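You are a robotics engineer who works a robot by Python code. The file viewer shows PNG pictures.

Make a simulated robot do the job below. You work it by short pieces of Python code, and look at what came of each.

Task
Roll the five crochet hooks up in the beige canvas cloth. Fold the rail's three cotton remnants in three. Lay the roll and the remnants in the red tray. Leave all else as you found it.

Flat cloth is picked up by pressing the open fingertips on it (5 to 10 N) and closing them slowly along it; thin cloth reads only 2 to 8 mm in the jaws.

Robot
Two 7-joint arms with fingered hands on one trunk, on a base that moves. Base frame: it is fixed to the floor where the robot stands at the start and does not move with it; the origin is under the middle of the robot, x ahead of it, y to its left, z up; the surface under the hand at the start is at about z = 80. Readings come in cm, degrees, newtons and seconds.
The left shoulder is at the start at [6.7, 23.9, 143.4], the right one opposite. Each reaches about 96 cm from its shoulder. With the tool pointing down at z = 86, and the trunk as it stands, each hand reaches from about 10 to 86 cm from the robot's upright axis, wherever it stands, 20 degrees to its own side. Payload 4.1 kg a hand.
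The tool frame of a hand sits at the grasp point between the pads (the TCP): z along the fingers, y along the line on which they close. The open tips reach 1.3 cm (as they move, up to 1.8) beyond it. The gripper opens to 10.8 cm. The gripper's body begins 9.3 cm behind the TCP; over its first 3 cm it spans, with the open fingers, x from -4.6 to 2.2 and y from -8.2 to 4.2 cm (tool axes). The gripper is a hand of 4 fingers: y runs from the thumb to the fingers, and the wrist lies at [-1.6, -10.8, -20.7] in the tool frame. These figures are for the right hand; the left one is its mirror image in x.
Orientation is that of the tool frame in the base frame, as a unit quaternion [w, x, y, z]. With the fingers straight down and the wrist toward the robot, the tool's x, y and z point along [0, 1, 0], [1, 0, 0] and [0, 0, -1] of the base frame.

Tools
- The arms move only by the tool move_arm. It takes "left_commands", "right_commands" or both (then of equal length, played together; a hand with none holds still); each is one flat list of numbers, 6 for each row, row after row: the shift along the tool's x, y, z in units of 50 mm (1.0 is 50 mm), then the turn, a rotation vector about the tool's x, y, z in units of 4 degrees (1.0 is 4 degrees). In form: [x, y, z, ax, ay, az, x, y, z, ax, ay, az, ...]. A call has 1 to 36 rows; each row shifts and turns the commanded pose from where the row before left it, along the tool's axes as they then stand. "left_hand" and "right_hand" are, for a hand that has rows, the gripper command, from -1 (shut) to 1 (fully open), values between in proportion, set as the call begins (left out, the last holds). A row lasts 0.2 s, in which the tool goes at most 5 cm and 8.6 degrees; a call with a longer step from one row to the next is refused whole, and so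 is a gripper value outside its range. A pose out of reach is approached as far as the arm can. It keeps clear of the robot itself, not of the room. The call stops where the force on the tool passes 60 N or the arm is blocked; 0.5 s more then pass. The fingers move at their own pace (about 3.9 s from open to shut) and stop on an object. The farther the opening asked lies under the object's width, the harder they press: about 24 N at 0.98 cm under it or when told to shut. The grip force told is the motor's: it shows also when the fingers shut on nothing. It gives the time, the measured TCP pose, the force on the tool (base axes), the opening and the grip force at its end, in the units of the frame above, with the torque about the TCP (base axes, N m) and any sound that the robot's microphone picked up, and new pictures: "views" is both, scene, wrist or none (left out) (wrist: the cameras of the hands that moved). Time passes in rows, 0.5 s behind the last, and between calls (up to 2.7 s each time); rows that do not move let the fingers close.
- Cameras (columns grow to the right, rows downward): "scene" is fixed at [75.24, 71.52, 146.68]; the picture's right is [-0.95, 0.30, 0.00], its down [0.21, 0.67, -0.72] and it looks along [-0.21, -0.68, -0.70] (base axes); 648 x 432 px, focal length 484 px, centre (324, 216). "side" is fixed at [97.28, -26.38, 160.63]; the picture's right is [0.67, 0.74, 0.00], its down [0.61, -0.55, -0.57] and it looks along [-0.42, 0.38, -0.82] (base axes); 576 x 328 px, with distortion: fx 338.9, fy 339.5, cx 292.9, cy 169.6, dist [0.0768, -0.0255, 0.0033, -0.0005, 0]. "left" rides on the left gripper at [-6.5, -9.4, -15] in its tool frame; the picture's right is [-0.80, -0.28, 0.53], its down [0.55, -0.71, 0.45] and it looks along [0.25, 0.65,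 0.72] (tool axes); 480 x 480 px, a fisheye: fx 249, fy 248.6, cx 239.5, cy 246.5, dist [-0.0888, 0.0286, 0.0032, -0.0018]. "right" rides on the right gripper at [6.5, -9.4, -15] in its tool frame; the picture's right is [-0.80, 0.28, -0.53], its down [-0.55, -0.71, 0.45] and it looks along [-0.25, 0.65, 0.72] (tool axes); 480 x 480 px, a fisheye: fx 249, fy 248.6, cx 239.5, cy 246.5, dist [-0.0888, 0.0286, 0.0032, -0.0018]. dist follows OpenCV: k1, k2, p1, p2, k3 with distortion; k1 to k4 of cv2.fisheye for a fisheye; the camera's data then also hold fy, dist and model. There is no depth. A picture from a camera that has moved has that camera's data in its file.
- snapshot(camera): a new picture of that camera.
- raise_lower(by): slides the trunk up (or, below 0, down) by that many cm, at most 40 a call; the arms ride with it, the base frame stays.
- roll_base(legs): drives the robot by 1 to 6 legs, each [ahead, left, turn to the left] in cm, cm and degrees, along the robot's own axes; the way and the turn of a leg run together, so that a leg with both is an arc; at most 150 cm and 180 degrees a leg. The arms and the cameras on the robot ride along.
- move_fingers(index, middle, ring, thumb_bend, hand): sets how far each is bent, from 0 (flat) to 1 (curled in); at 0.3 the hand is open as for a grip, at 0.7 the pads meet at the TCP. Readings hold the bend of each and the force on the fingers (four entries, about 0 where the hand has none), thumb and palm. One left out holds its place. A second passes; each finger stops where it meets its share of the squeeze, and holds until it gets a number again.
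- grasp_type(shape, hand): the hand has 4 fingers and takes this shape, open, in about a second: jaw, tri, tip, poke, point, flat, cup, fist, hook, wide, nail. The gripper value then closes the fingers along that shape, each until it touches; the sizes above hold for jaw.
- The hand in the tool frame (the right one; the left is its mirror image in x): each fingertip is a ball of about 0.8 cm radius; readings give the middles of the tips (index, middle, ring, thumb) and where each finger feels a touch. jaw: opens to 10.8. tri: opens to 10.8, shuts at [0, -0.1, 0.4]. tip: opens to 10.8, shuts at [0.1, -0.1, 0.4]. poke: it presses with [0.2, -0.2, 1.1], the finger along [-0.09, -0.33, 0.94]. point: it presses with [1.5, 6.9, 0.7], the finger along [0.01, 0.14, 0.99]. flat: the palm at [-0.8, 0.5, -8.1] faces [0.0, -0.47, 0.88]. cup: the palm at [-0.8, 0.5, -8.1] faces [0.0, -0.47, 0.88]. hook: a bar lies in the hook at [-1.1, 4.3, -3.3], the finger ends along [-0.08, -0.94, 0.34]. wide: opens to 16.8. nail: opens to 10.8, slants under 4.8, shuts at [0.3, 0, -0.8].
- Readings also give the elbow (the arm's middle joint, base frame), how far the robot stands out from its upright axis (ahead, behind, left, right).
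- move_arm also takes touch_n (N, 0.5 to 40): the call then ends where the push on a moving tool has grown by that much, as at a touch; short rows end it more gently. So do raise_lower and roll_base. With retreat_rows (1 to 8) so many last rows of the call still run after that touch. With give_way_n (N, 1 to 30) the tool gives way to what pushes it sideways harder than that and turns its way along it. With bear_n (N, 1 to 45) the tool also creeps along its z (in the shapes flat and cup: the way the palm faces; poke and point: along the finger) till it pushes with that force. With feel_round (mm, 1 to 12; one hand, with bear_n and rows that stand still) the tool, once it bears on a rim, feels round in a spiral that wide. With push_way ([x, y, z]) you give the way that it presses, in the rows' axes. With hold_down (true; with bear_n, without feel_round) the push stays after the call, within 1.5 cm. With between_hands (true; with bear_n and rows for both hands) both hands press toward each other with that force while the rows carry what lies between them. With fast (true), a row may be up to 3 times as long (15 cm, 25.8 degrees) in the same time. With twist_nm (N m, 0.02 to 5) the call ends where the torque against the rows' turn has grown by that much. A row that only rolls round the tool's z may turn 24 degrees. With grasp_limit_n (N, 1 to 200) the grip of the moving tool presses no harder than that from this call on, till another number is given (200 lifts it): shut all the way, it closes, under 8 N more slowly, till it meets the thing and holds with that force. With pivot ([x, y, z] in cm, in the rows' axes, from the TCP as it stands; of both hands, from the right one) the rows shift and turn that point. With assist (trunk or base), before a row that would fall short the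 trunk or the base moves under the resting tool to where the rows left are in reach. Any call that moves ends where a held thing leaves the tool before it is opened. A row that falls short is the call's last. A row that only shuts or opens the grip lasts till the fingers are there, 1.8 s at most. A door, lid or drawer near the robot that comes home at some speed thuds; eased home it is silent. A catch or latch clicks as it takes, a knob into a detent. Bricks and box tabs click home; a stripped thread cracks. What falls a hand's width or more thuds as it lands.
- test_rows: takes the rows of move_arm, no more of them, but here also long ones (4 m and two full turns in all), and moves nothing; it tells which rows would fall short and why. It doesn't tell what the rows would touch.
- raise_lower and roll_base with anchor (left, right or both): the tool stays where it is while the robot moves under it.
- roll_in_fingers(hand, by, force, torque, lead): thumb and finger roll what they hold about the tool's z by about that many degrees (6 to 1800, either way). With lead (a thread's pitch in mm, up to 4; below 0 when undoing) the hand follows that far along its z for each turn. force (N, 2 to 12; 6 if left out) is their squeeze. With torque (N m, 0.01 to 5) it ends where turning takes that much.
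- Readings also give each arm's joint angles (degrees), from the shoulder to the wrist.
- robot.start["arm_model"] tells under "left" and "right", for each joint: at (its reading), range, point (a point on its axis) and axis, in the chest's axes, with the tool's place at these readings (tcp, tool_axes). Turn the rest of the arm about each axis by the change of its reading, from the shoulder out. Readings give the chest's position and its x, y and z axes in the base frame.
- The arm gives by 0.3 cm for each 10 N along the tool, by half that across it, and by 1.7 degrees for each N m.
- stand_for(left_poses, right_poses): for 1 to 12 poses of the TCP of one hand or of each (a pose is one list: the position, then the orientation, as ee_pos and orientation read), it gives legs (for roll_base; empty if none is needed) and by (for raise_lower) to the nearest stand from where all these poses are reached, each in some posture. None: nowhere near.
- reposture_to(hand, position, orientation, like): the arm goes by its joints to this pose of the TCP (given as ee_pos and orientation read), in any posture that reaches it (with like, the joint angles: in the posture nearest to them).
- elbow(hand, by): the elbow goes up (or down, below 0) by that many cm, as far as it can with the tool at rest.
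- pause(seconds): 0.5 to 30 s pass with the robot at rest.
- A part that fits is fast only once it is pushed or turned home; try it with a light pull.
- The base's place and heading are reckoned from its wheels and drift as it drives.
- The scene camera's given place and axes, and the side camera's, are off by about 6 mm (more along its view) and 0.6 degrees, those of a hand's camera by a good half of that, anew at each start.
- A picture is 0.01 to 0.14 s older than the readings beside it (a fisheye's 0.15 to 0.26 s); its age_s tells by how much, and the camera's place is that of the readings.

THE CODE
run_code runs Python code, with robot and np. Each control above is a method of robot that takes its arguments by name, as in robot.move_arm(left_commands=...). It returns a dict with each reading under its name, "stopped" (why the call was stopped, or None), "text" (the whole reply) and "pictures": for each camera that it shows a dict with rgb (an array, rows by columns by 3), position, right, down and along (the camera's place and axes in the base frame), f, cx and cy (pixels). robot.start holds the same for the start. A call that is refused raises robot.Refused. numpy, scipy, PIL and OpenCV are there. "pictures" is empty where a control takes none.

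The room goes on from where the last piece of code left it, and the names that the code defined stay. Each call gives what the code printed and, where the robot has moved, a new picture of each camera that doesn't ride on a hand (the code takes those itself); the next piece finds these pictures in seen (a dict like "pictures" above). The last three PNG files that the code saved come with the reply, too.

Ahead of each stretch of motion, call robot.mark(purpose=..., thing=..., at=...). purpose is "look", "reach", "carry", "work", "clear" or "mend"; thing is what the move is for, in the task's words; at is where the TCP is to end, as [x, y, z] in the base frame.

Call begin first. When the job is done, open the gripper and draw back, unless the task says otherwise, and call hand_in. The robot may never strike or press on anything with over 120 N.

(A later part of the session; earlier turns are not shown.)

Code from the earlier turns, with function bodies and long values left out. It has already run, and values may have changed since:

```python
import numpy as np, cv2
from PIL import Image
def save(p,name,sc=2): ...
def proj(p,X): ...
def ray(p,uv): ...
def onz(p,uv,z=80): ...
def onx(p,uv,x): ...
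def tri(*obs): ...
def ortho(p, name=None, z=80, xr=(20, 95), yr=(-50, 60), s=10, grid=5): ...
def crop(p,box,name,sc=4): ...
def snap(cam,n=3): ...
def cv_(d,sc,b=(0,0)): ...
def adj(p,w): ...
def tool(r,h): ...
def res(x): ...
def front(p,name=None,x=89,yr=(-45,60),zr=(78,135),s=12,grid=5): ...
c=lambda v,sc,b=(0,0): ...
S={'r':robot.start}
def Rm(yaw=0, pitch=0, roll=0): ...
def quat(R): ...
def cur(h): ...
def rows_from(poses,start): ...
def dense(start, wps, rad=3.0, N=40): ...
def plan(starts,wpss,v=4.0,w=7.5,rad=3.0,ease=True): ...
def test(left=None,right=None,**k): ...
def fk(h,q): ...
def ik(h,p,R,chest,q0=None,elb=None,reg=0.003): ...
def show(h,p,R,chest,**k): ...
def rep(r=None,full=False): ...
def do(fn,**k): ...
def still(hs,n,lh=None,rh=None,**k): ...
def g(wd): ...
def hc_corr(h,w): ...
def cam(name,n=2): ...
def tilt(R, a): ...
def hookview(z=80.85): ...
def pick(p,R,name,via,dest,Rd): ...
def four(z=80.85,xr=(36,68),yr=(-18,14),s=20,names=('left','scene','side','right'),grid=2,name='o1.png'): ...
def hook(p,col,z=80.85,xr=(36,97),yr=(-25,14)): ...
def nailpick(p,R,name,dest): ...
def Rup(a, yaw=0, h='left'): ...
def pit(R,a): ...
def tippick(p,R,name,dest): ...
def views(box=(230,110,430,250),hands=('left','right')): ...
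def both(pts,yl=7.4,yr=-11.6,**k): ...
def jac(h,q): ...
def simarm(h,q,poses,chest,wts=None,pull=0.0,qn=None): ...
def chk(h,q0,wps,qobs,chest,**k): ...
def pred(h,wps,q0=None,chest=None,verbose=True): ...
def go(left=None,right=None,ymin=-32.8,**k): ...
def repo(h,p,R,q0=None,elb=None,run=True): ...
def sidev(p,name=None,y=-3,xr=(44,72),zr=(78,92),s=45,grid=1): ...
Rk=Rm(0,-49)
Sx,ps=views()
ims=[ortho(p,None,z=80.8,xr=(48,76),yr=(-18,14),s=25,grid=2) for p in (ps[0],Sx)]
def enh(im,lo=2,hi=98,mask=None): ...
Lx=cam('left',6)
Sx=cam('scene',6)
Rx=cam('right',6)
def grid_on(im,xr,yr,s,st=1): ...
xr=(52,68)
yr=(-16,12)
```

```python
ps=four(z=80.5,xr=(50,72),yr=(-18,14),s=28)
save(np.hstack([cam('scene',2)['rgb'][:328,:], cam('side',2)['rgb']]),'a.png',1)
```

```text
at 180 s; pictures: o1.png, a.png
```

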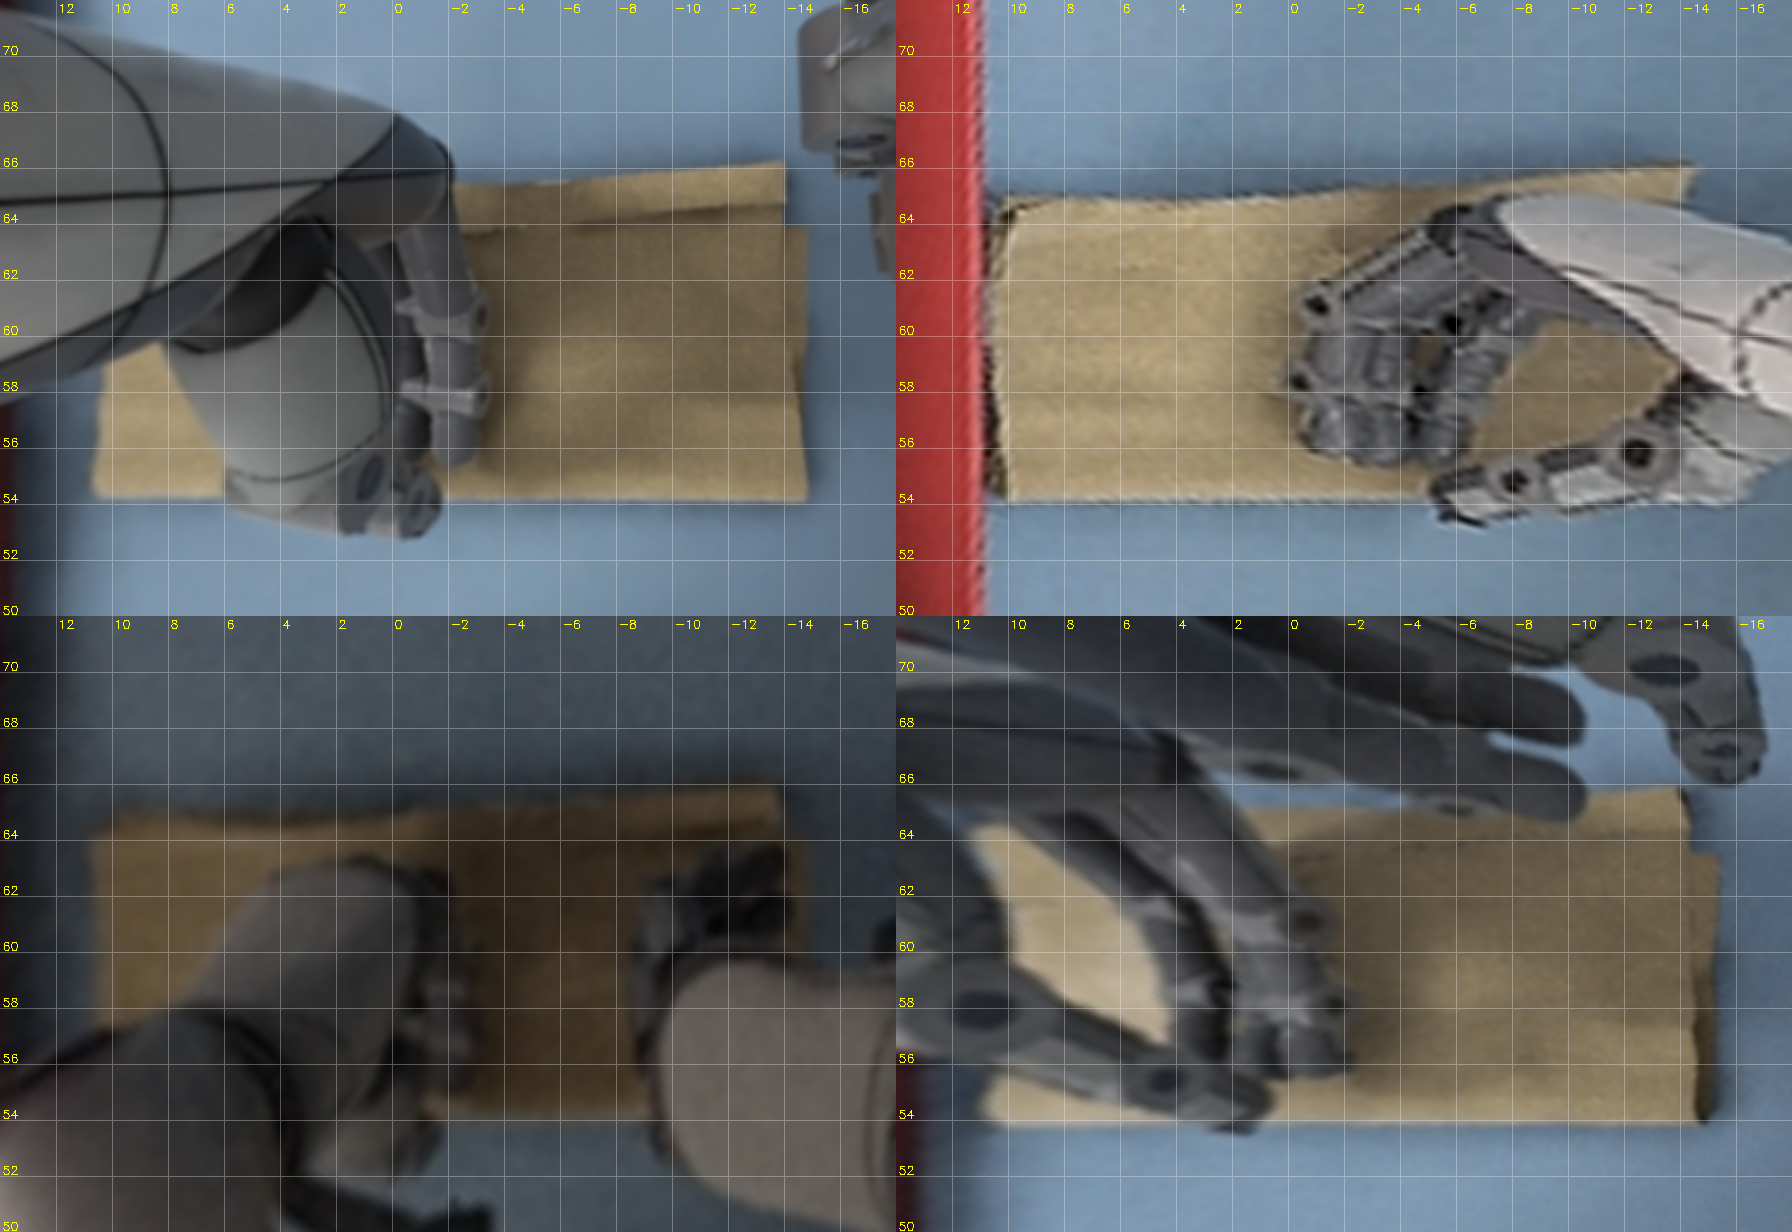

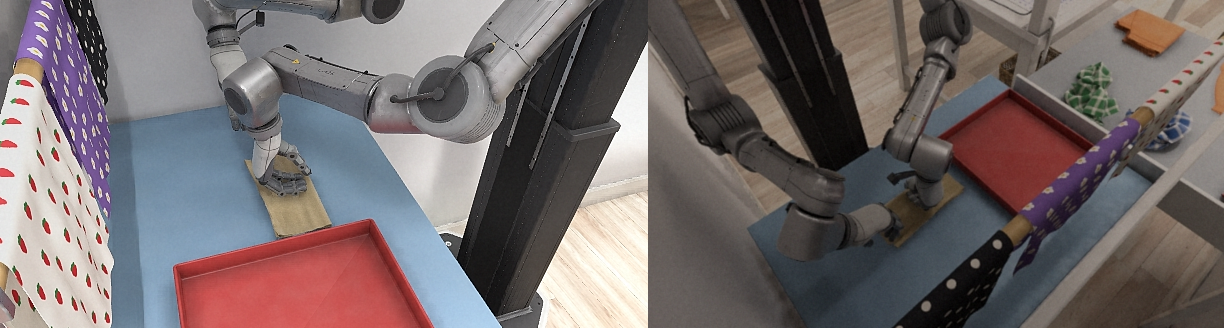

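```python
ims=[]
for n in ('left','scene','right'):
    p=cam(n,8)
    im=ortho(p,None,z=81.3,xr=(52,68),yr=(-16,12),s=32,grid=0).astype(float)
    gq=cv2.GaussianBlur(im[...,0]+im[...,1],(0,0),3)
    m=(im[...,0]>im[...,2]*1.25)&(im[...,1]>im[...,0]*0.7)
    lo,hi=np.percentile(gq[m],[3,99])
    o=np.clip((gq-lo)/(hi-lo),0,1); o=(np.stack([o]*3,-1)*255).astype(np.uint8); o[~m]=im[~m].astype(np.uint8)
    o=np.ascontiguousarray(o)
    for x in range(52,68,1):
        r=int((68-x)*32); cv2.line(o,(0,r),(25,r),(255,255,0),1); cv2.line(o,(o.shape[1]-25,r),(o.shape[1],r),(255,255,0),1); cv2.putText(o,str(x),(26,r+4),0,0.4,(255,255,0),1)
    for y in range(-16,12,2):
        cc=int((12-y)*32); cv2.putText(o,str(y),(cc-5,12),0,0.4,(255,255,0),1)
    ims.append(o)
p=cam('scene',10); crop(p,(265,205,340,245),'c1.png',14)
Image.fromarray(np.vstack([np.hstack(ims[:2]),np.hstack([ims[2],ims[2]*0])])).save('o1.png')
```

```text
at 180 s; pictures: c1.png, o1.png
```

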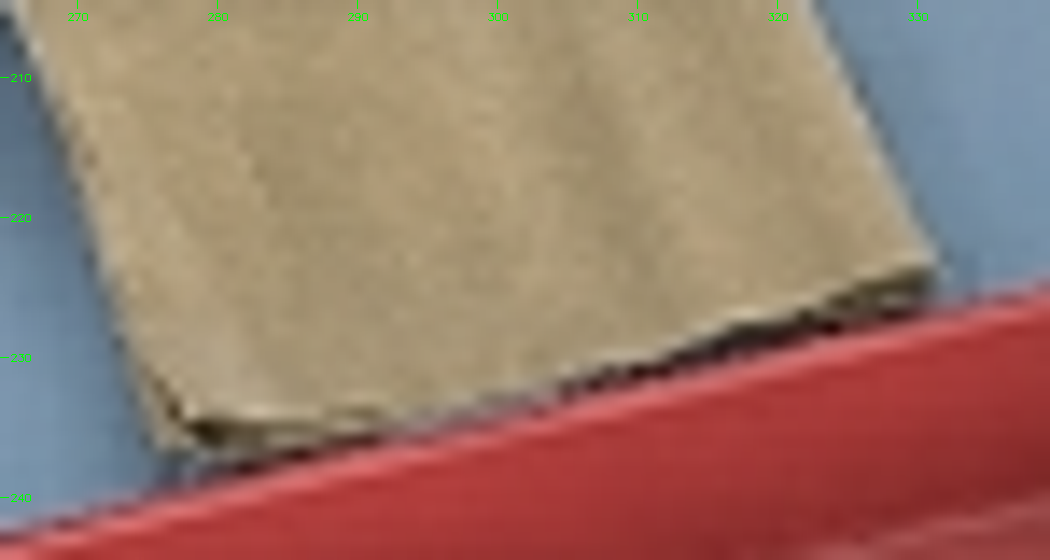

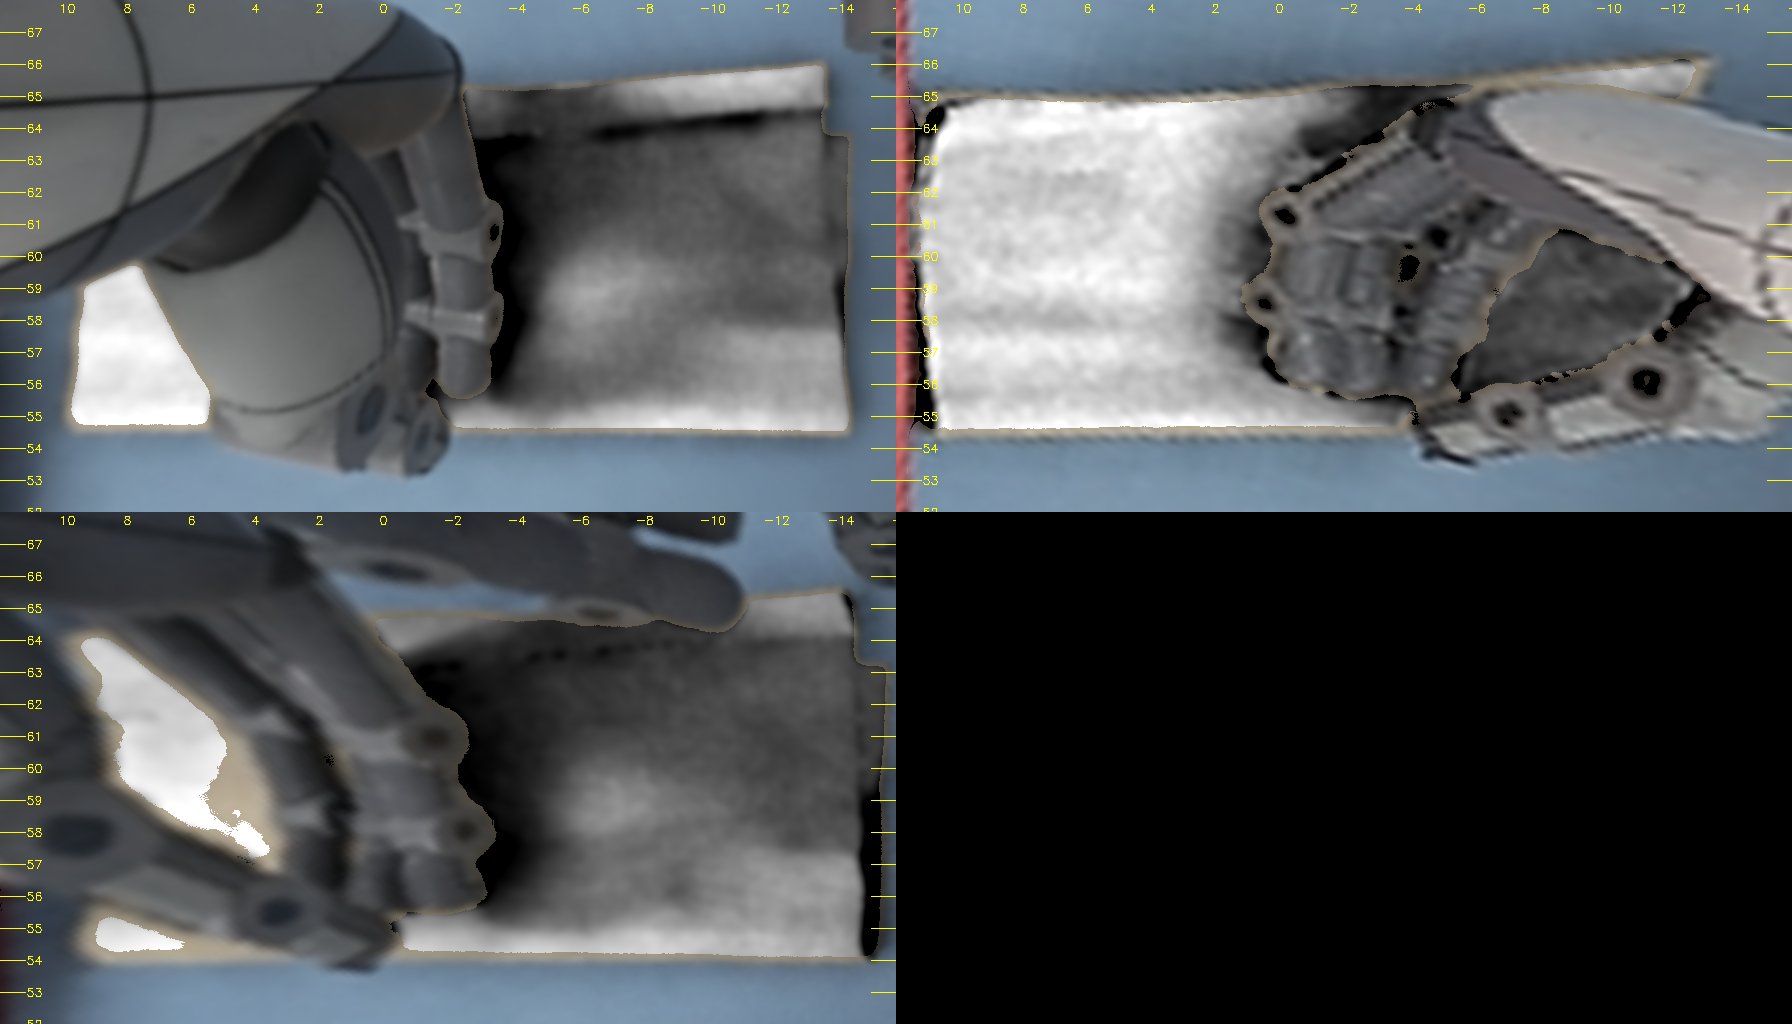

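```python
robot.mark(purpose='work',thing='beige canvas cloth with the five crochet hooks',at=[60.4,-2.2,83.5])
pl,Rl=cur('left');pr,Rr=cur('right')
r=go(left=[((60.4,-2.2,83.5),Rm(0,-49))],right=[((63.8,-20.3,89),Rm(90))],v=0.5)
rep(full=True)
ps=four(z=80.5,xr=(52,74),yr=(-18,14),s=28)
sc,hh=views()
```

```text
> left_touch: [-, [0.88, 3.91, -1.2], -, -]
t 183.6 stopped: None | base [10.72, 0.05, -0.1] chest [10.94, -0.2, 143.32] out [64.0, 29.0, 31.0, 40.0]
  left [60.48 -2.29 83.45] F [0.0, 2.5, 6.9] w 0.53 gf 0.0 ff [0.0, 5.2, 0.1, 0.0, 0.0, 0.0] elb [44.0, 21.3, 114.7] q [40.0, 4.8, -57.9, 62.1, 46.6, -86.4, 55.0]
     tips [[60.83, -3.12, 82.49], [60.83, -1.28, 82.39], [61.15, 0.52, 82.63], [59.54, -2.35, 84.05]] tool [[-0.83, 0.95, 0.37], [1.01, 1.03, 0.43], [2.81, 1.06, 0.03], [-0.06, -1.07, 0.31]] [0.69, 0.68, 0.68, 0.68]
  right [ 63.76 -20.2   89.02] F [1.9, -0.6, -1.7] w 2.4 gf 0.1 ff [0.0, 0.0, 0.0, 0.0, 0.0, 0.0] elb [31.0, -33.0, 108.4] q [15.0, 15.3, -9.0, 92.7, 53.7, -93.2, -70.3]
     tips [[62.92, -18.25, 88.59], [64.77, -18.22, 88.63], [66.43, -18.26, 89.03], [63.91, -22.17, 88.71]] tool [[0.84, 1.95, 0.43], [-1.01, 1.98, 0.38], [-2.67, 1.94, -0.02], [-0.15, -1.97, 0.31]] [0.62, 0.61, 0.61, 0.61]
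at 184 s; pictures: scene, side, o1.png, c1.png, l.png
```

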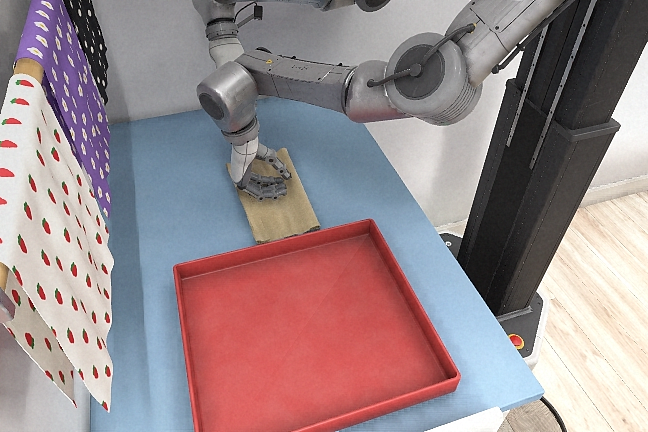

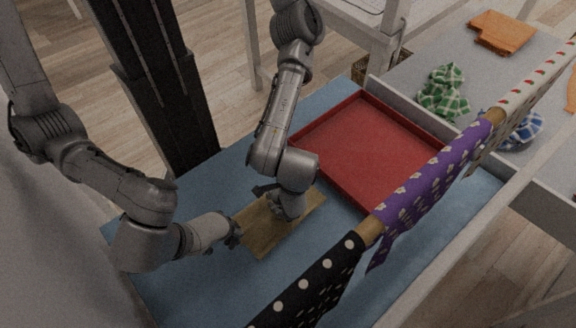

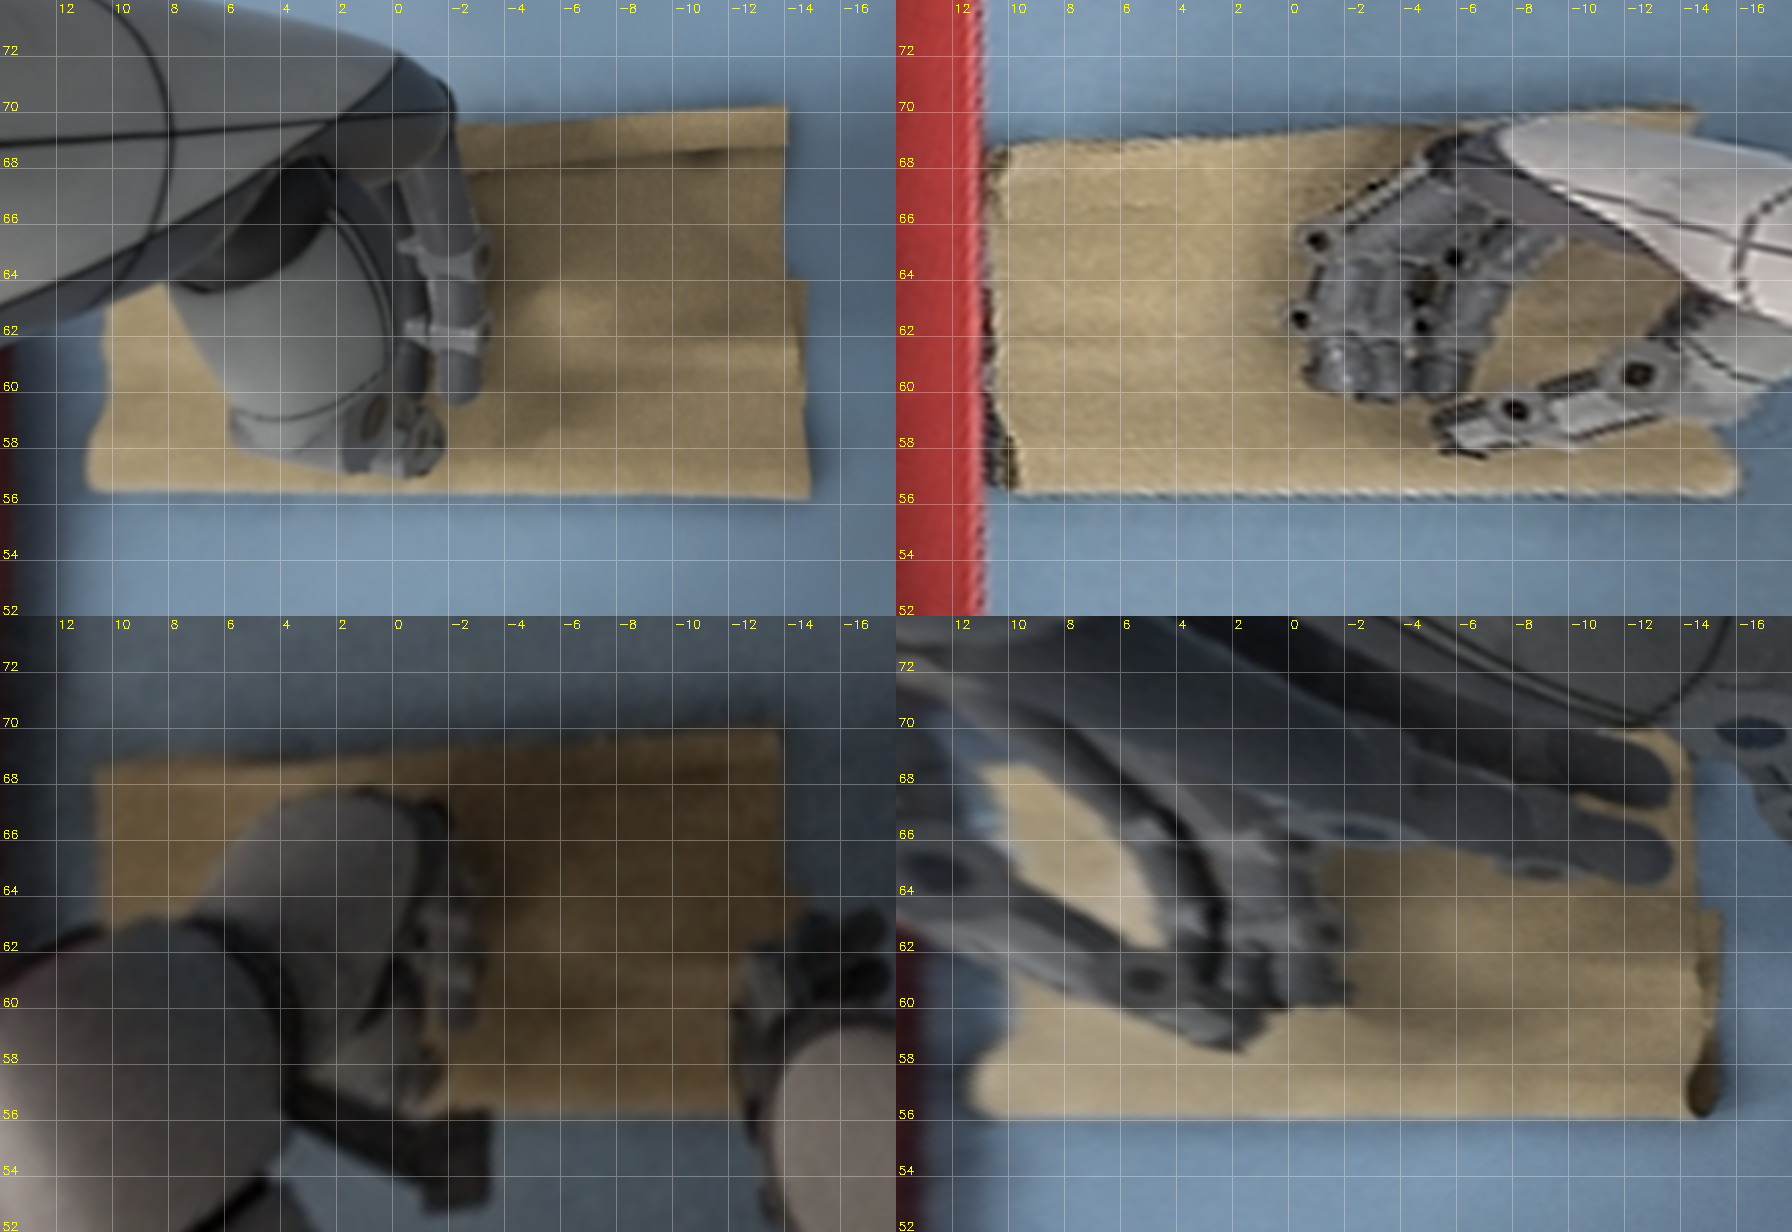

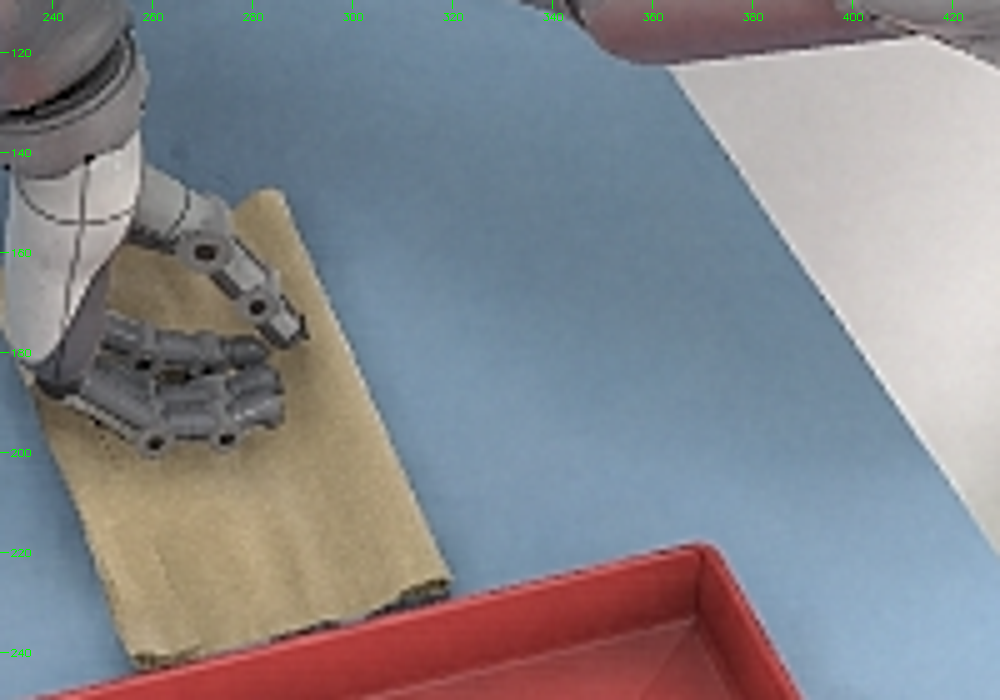

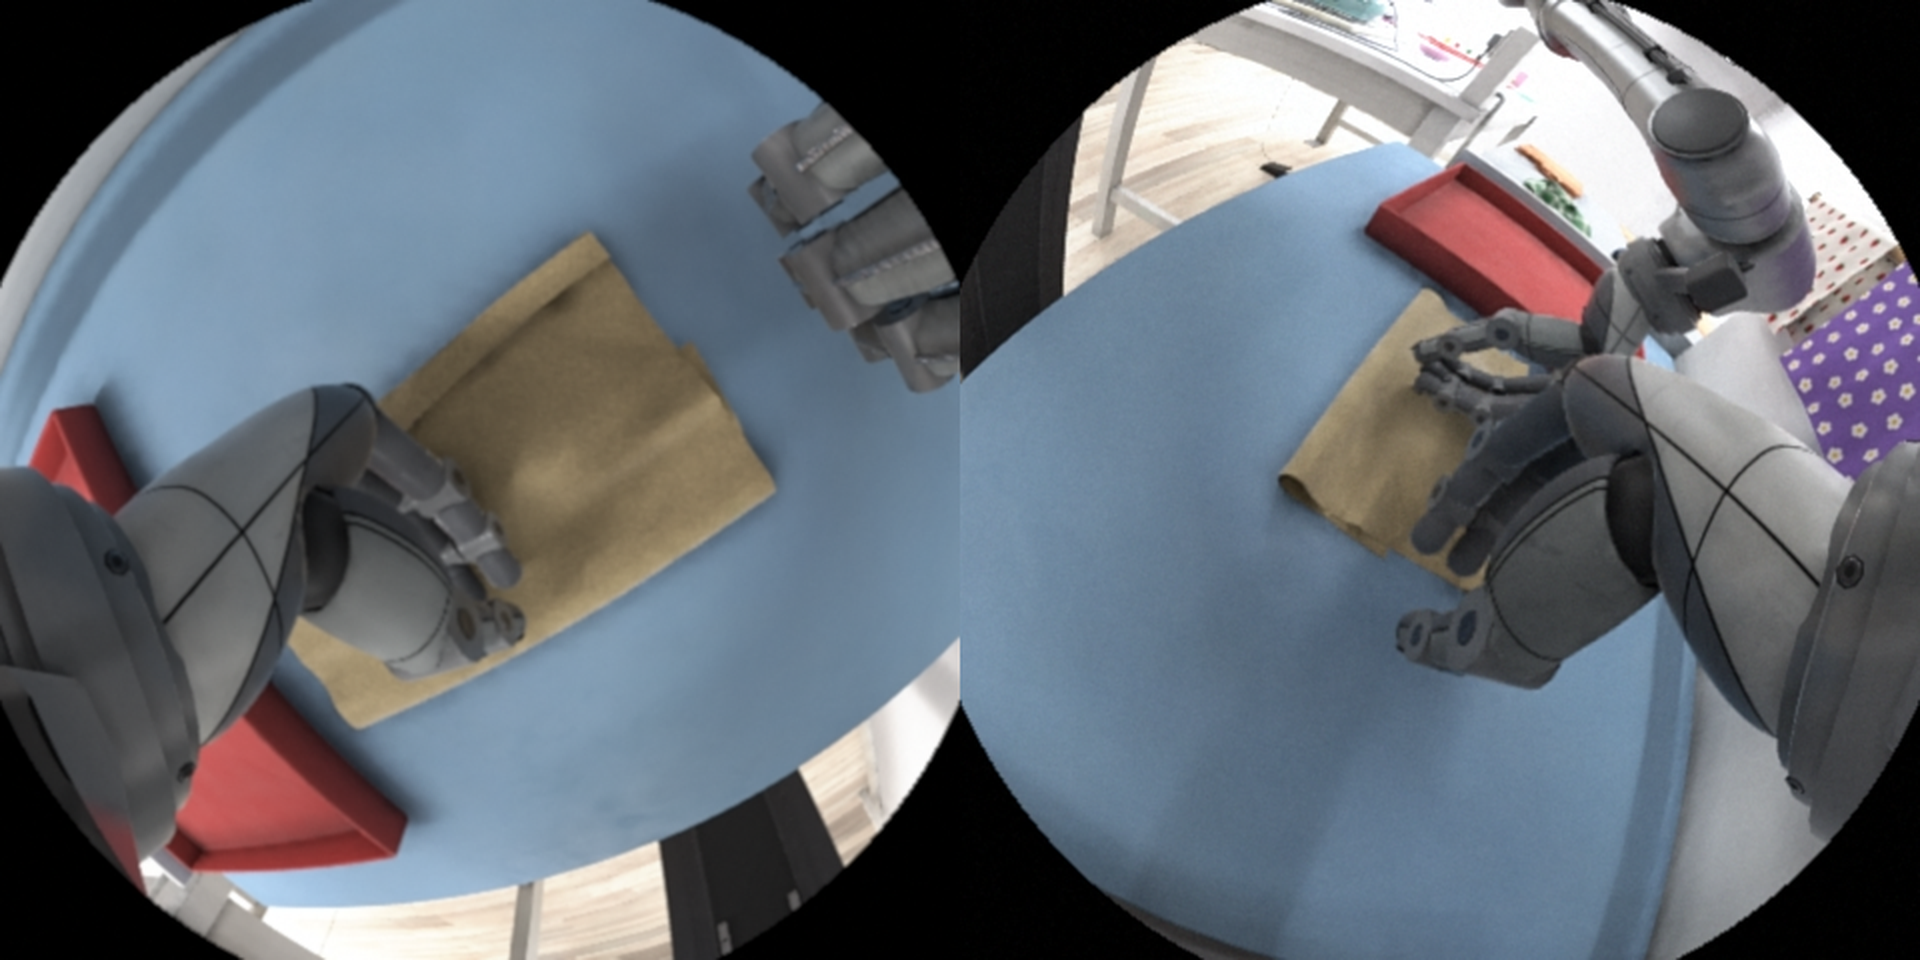

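```python
print(S['r']['text'][:2500])
def shade(names=('left','scene','right'),z=81.3,xr=(54,72),yr=(-16,12),s=32,n=8):
    ims=[]
    for nm in names:
        p=cam(nm,n)
        im=ortho(p,None,z=z,xr=xr,yr=yr,s=s,grid=0).astype(float)
        gq=cv2.GaussianBlur(im[...,0]+im[...,1],(0,0),2.5)
        m=(im[...,0]>im[...,2]*1.25)&(im[...,1]>im[...,0]*0.7)
        lo,hi=np.percentile(gq[m],[3,99])
        o=np.clip((gq-lo)/(hi-lo),0,1); o=(np.stack([o]*3,-1)*255).astype(np.uint8); o[~m]=im[~m].astype(np.uint8)
        o=np.ascontiguousarray(o)
        for x in range(int(xr[0]),int(xr[1]),1):
            r=int((xr[1]-x)*s); cv2.line(o,(0,r),(25,r),(255,255,0),1); cv2.line(o,(o.shape[1]-25,r),(o.shape[1],r),(255,255,0),1); cv2.putText(o,str(x),(26,r+4),0,0.4,(255,255,0),1)
        for y in range(int(yr[0]),int(yr[1]),2):
            cc=int((yr[1]-y)*s); cv2.putText(o,str(y),(cc-5,12),0,0.4,(255,255,0),1)
        ims.append(o)
    while len(ims)%2: ims.append(ims[0]*0)
    Image.fromarray(np.vstack([np.hstack(ims[i:i+2]) for i in range(0,len(ims),2)])).save('o1.png')
shade(('left','scene','right','side'))
p=cam('right',8); crop(p,(150,130,290,300),'c1.png',7)
p=cam('scene',8); crop(p,(230,140,330,250),'c2.png',10)
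```

```text
clock: 183.6
left_ee_pos: [60.48, -2.29, 83.45]
left_orientation: [-0.291, 0.644, 0.644, -0.293]
left_wrist_force: [0.0, 2.5, 6.9]
left_ft_torque: [-0.47, 0.07, 0.22]
left_grip_width: 0.53
left_grip_force: 0.0
left_shape: jaw
left_bend: [0.69, 0.68, 0.68, 0.68]
left_finger forces: [0.0, 5.2, 0.1, 0.0, 0.0, 0.0]
left_fingertips: [[-0.83, 0.95, 0.37], [1.01, 1.03, 0.43], [2.81, 1.06, 0.03], [-0.06, -1.07, 0.31]]
left_touch: [-, [0.88, 3.91, -1.2], -, -]
left_joint angles: [40.0, 4.8, -57.9, 62.1, 46.6, -86.4, 55.0]
left_elbow: [44.0, 21.3, 114.7]
right_ee_pos: [63.76, -20.2, 89.02]
right_orientation: [-0.002, 0.0, 1.0, -0.001]
right_wrist_force: [1.9, -0.6, -1.7]
right_ft_torque: [0.13, 0.26, 0.12]
right_grip_width: 2.4
right_grip_force: 0.1
right_shape: jaw
right_bend: [0.62, 0.61, 0.61, 0.61]
right_finger forces: [0.0, 0.0, 0.0, 0.0, 0.0, 0.0]
right_fingertips: [[0.84, 1.95, 0.43], [-1.01, 1.98, 0.38], [-2.67, 1.94, -0.02], [-0.15, -1.97, 0.31]]
right_joint angles: [15.0, 15.3, -9.0, 92.7, 53.7, -93.2, -70.3]
right_elbow: [31.0, -33.0, 108.4]
left joints allow a turn about the tool's z of: [60.0, -40.0]
right joints allow a turn about the tool's z of: [70.0, -120.0]
trunk travel left (down, up): [-94.0, 0.0]
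robot x, y, heading: [10.72, 0.05, -0.1]
stands out: [64.0, 29.0, 31.0, 40.0]
chest position: [10.94, -0.2, 143.32]
chest axes: [[1.0, -0.002, -0.0027], [0.002, 1.0, 0.0009], [0.0027, -0.0009, 1.0]]
stops so far: 1
at 184 s; pictures: o1.png, c1.png, c2.png
```

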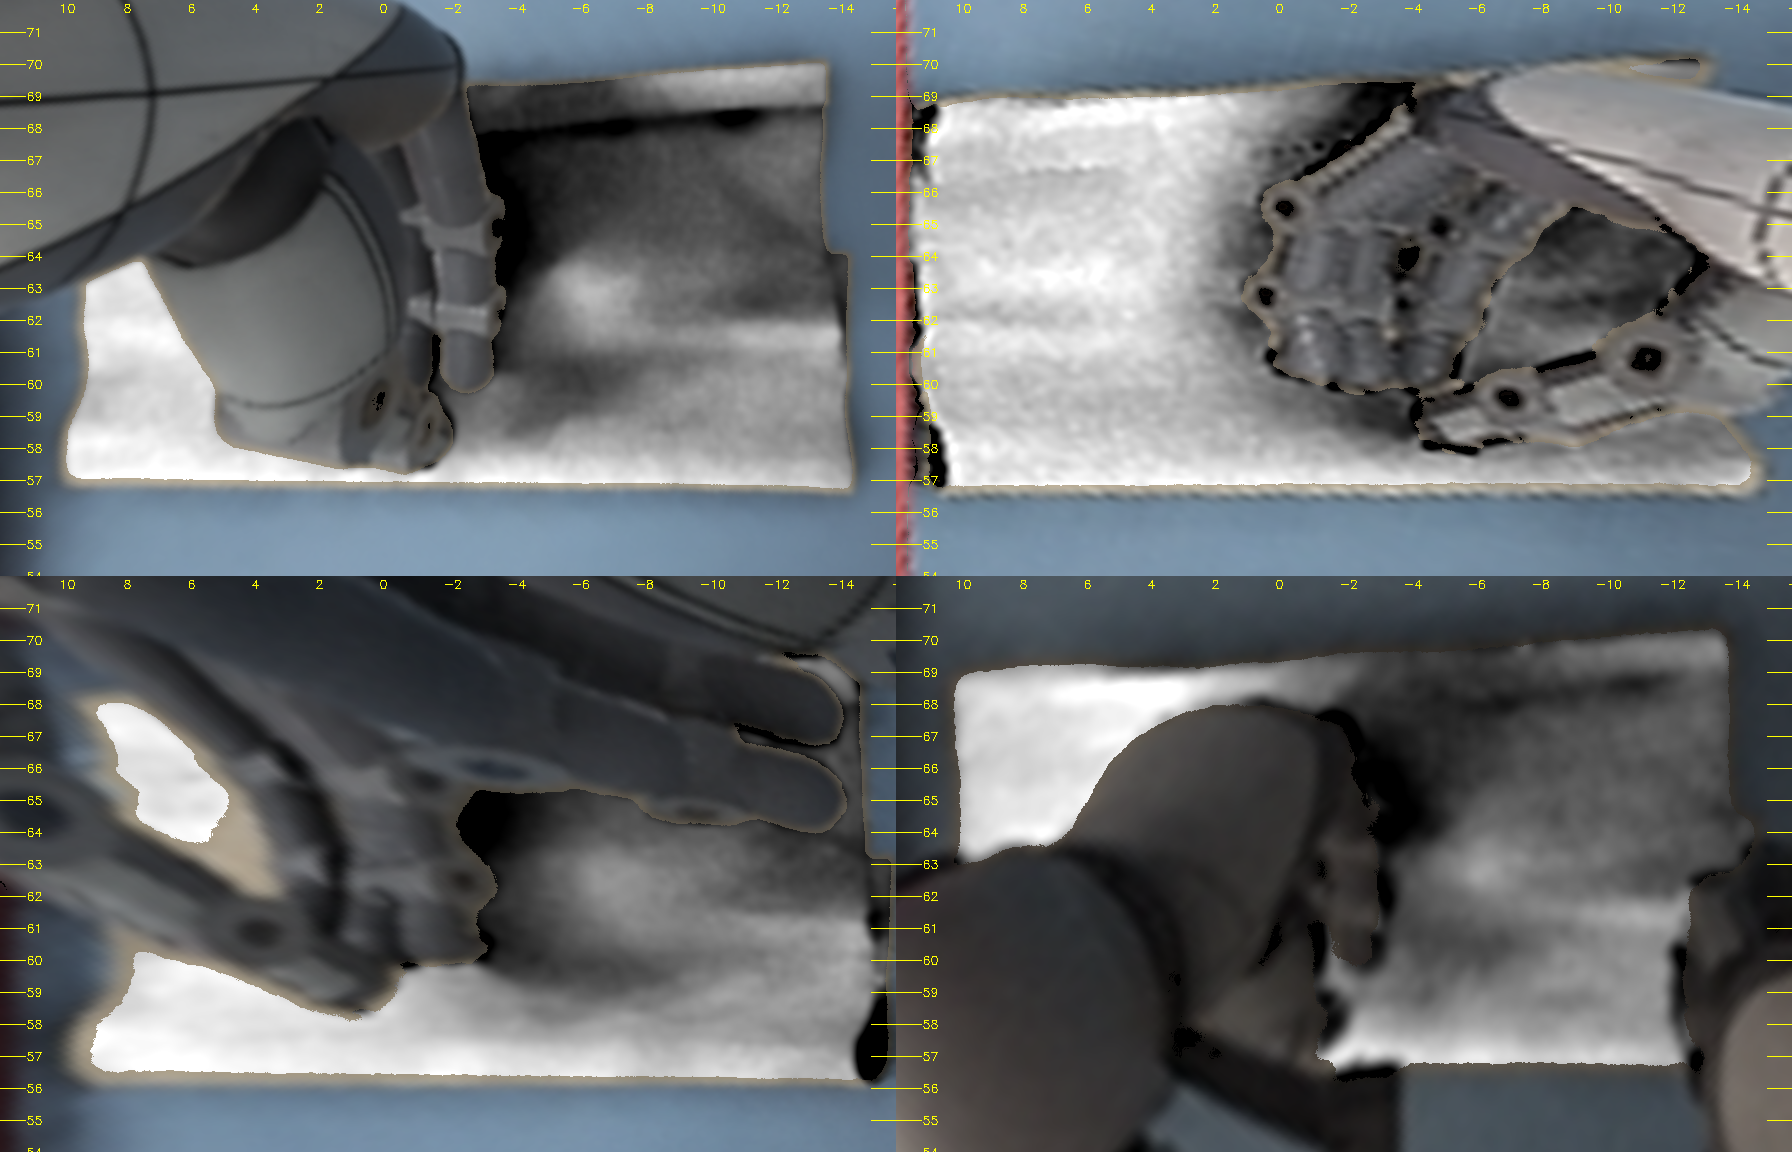

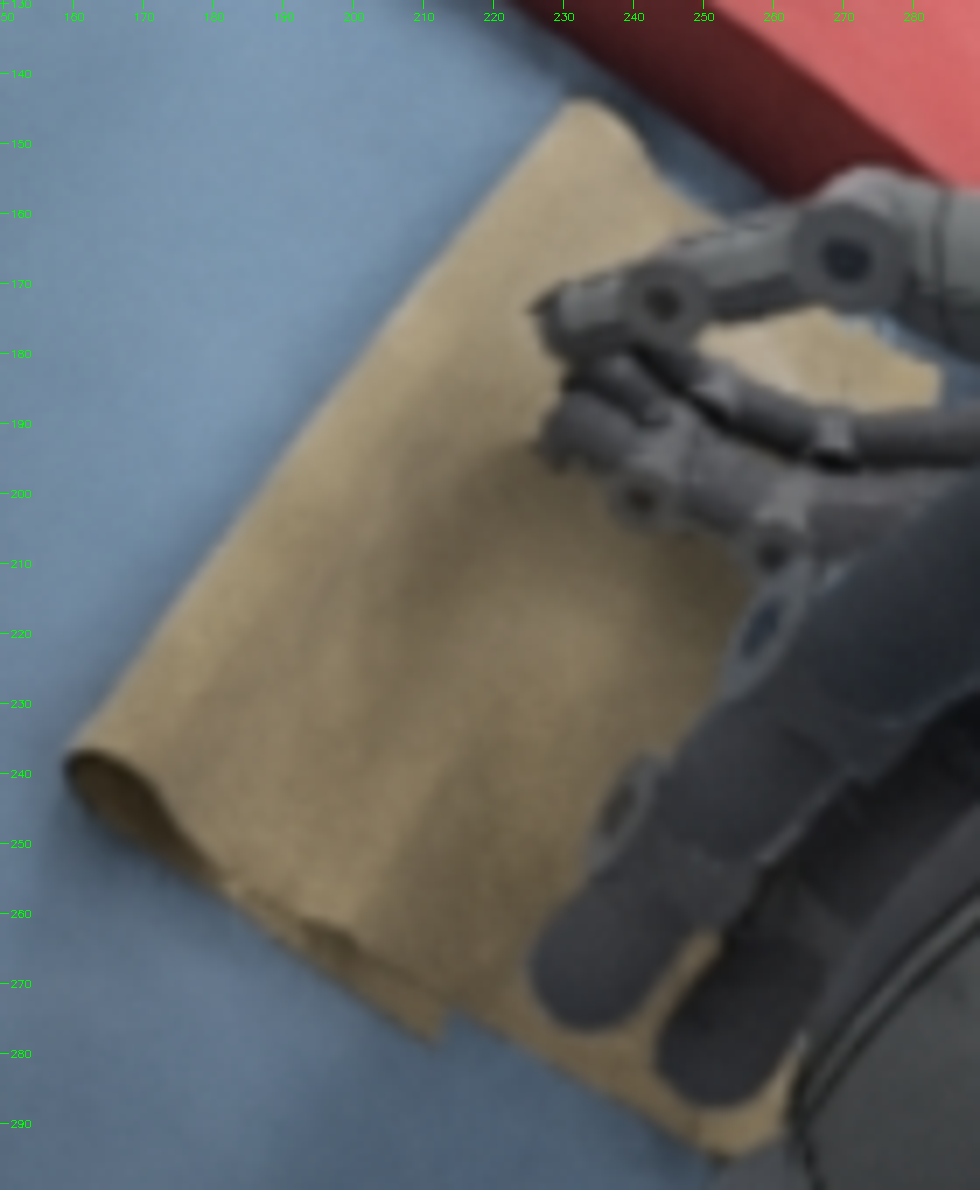

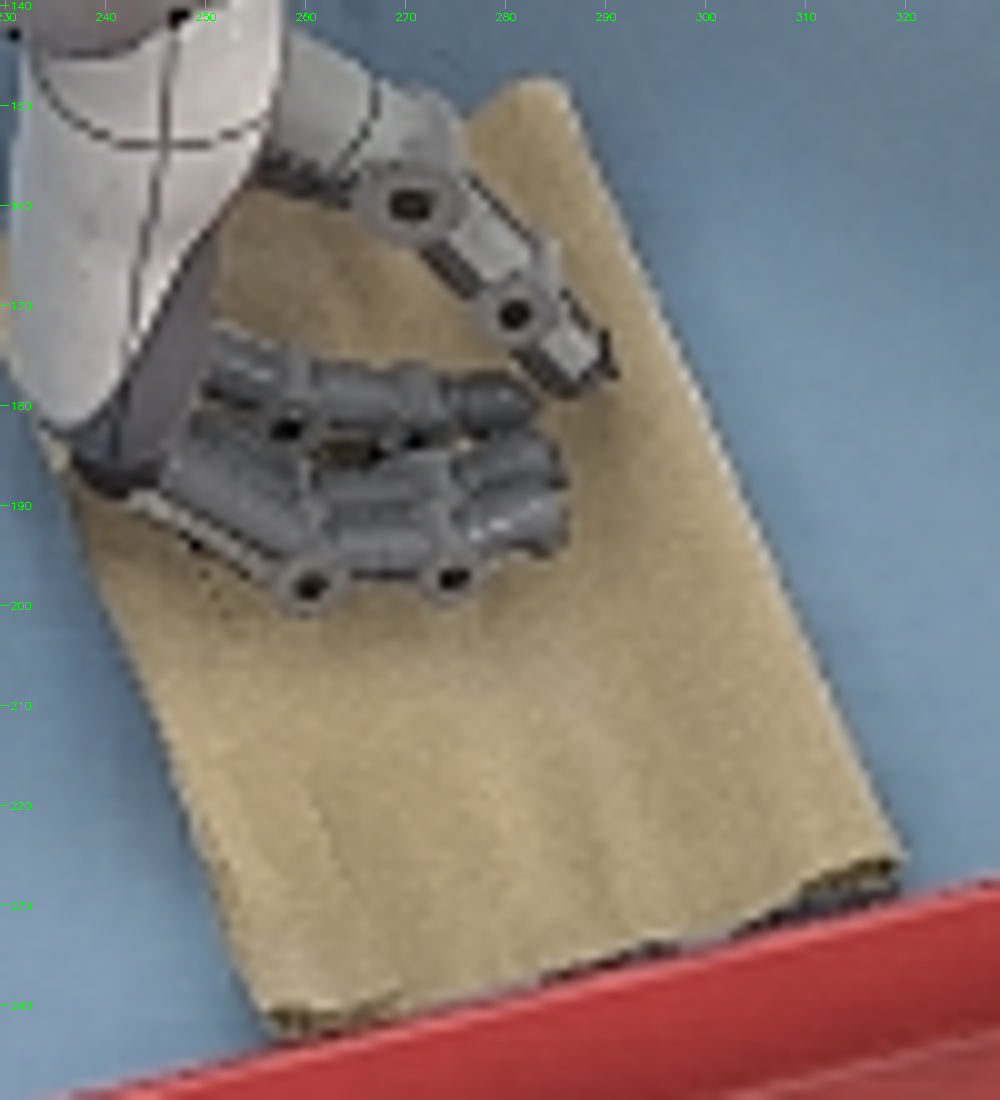

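```python
def touch(h):
    p,R=cur(h);o=[]
    for n,t in zip(('idx','mid','ring','thumb'),S['r'][h+'_touch']):
        try:
            if t is not None and len(t)==3: o.append((n,(p+R.apply(np.array(t,float))).round(2).tolist()))
        except Exception as e: pass
    print(h,'touch',o,S['r'][h+'_finger forces'])
touch('left')
robot.mark(purpose='work',thing='beige canvas cloth with the five crochet hooks',at=[58.9,-2.2,83.5])
r=go(left=[((58.9,-2.2,83.5),Rm(0,-49))],v=0.4)
rep();touch('left')
shade(('left','scene','right','side'))
```

```text
left touch [('mid', [63.96, -1.41, 81.3])] [0.0, 5.2, 0.1, 0.0, 0.0, 0.0]
   > left_touch: [-, [0.83, 3.99, -1.19], -, -]
t 185.6 stopped: None | base [10.72, 0.05, -0.1] chest [10.96, -0.2, 143.32] out [62.0, 29.0, 31.0, 40.0]
  left [58.95 -2.17 83.49] F [2.8, 3.3, 7.1] w 0.55 gf 0.1 ff [0.0, 3.9, 0.0, 0.0, 0.0, 0.0] elb [43.0, 22.4, 113.8] q [37.8, 6.0, -58.1, 66.7, 45.4, -87.8, 56.9]
  right [ 63.77 -20.21  89.01] F [1.8, -0.7, -1.8] w 2.4 gf 0.0 ff [0.0, 0.0, 0.0, 0.1, 0.1, 0.0] elb [30.9, -33.0, 108.4] q [15.0, 15.3, -9.0, 92.7, 53.7, -93.2, -70.3]
left touch [('mid', [62.47, -1.34, 81.27])] [0.0, 3.9, 0.0, 0.0, 0.0, 0.0]
at 186 s; pictures: scene, side, o1.png
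```

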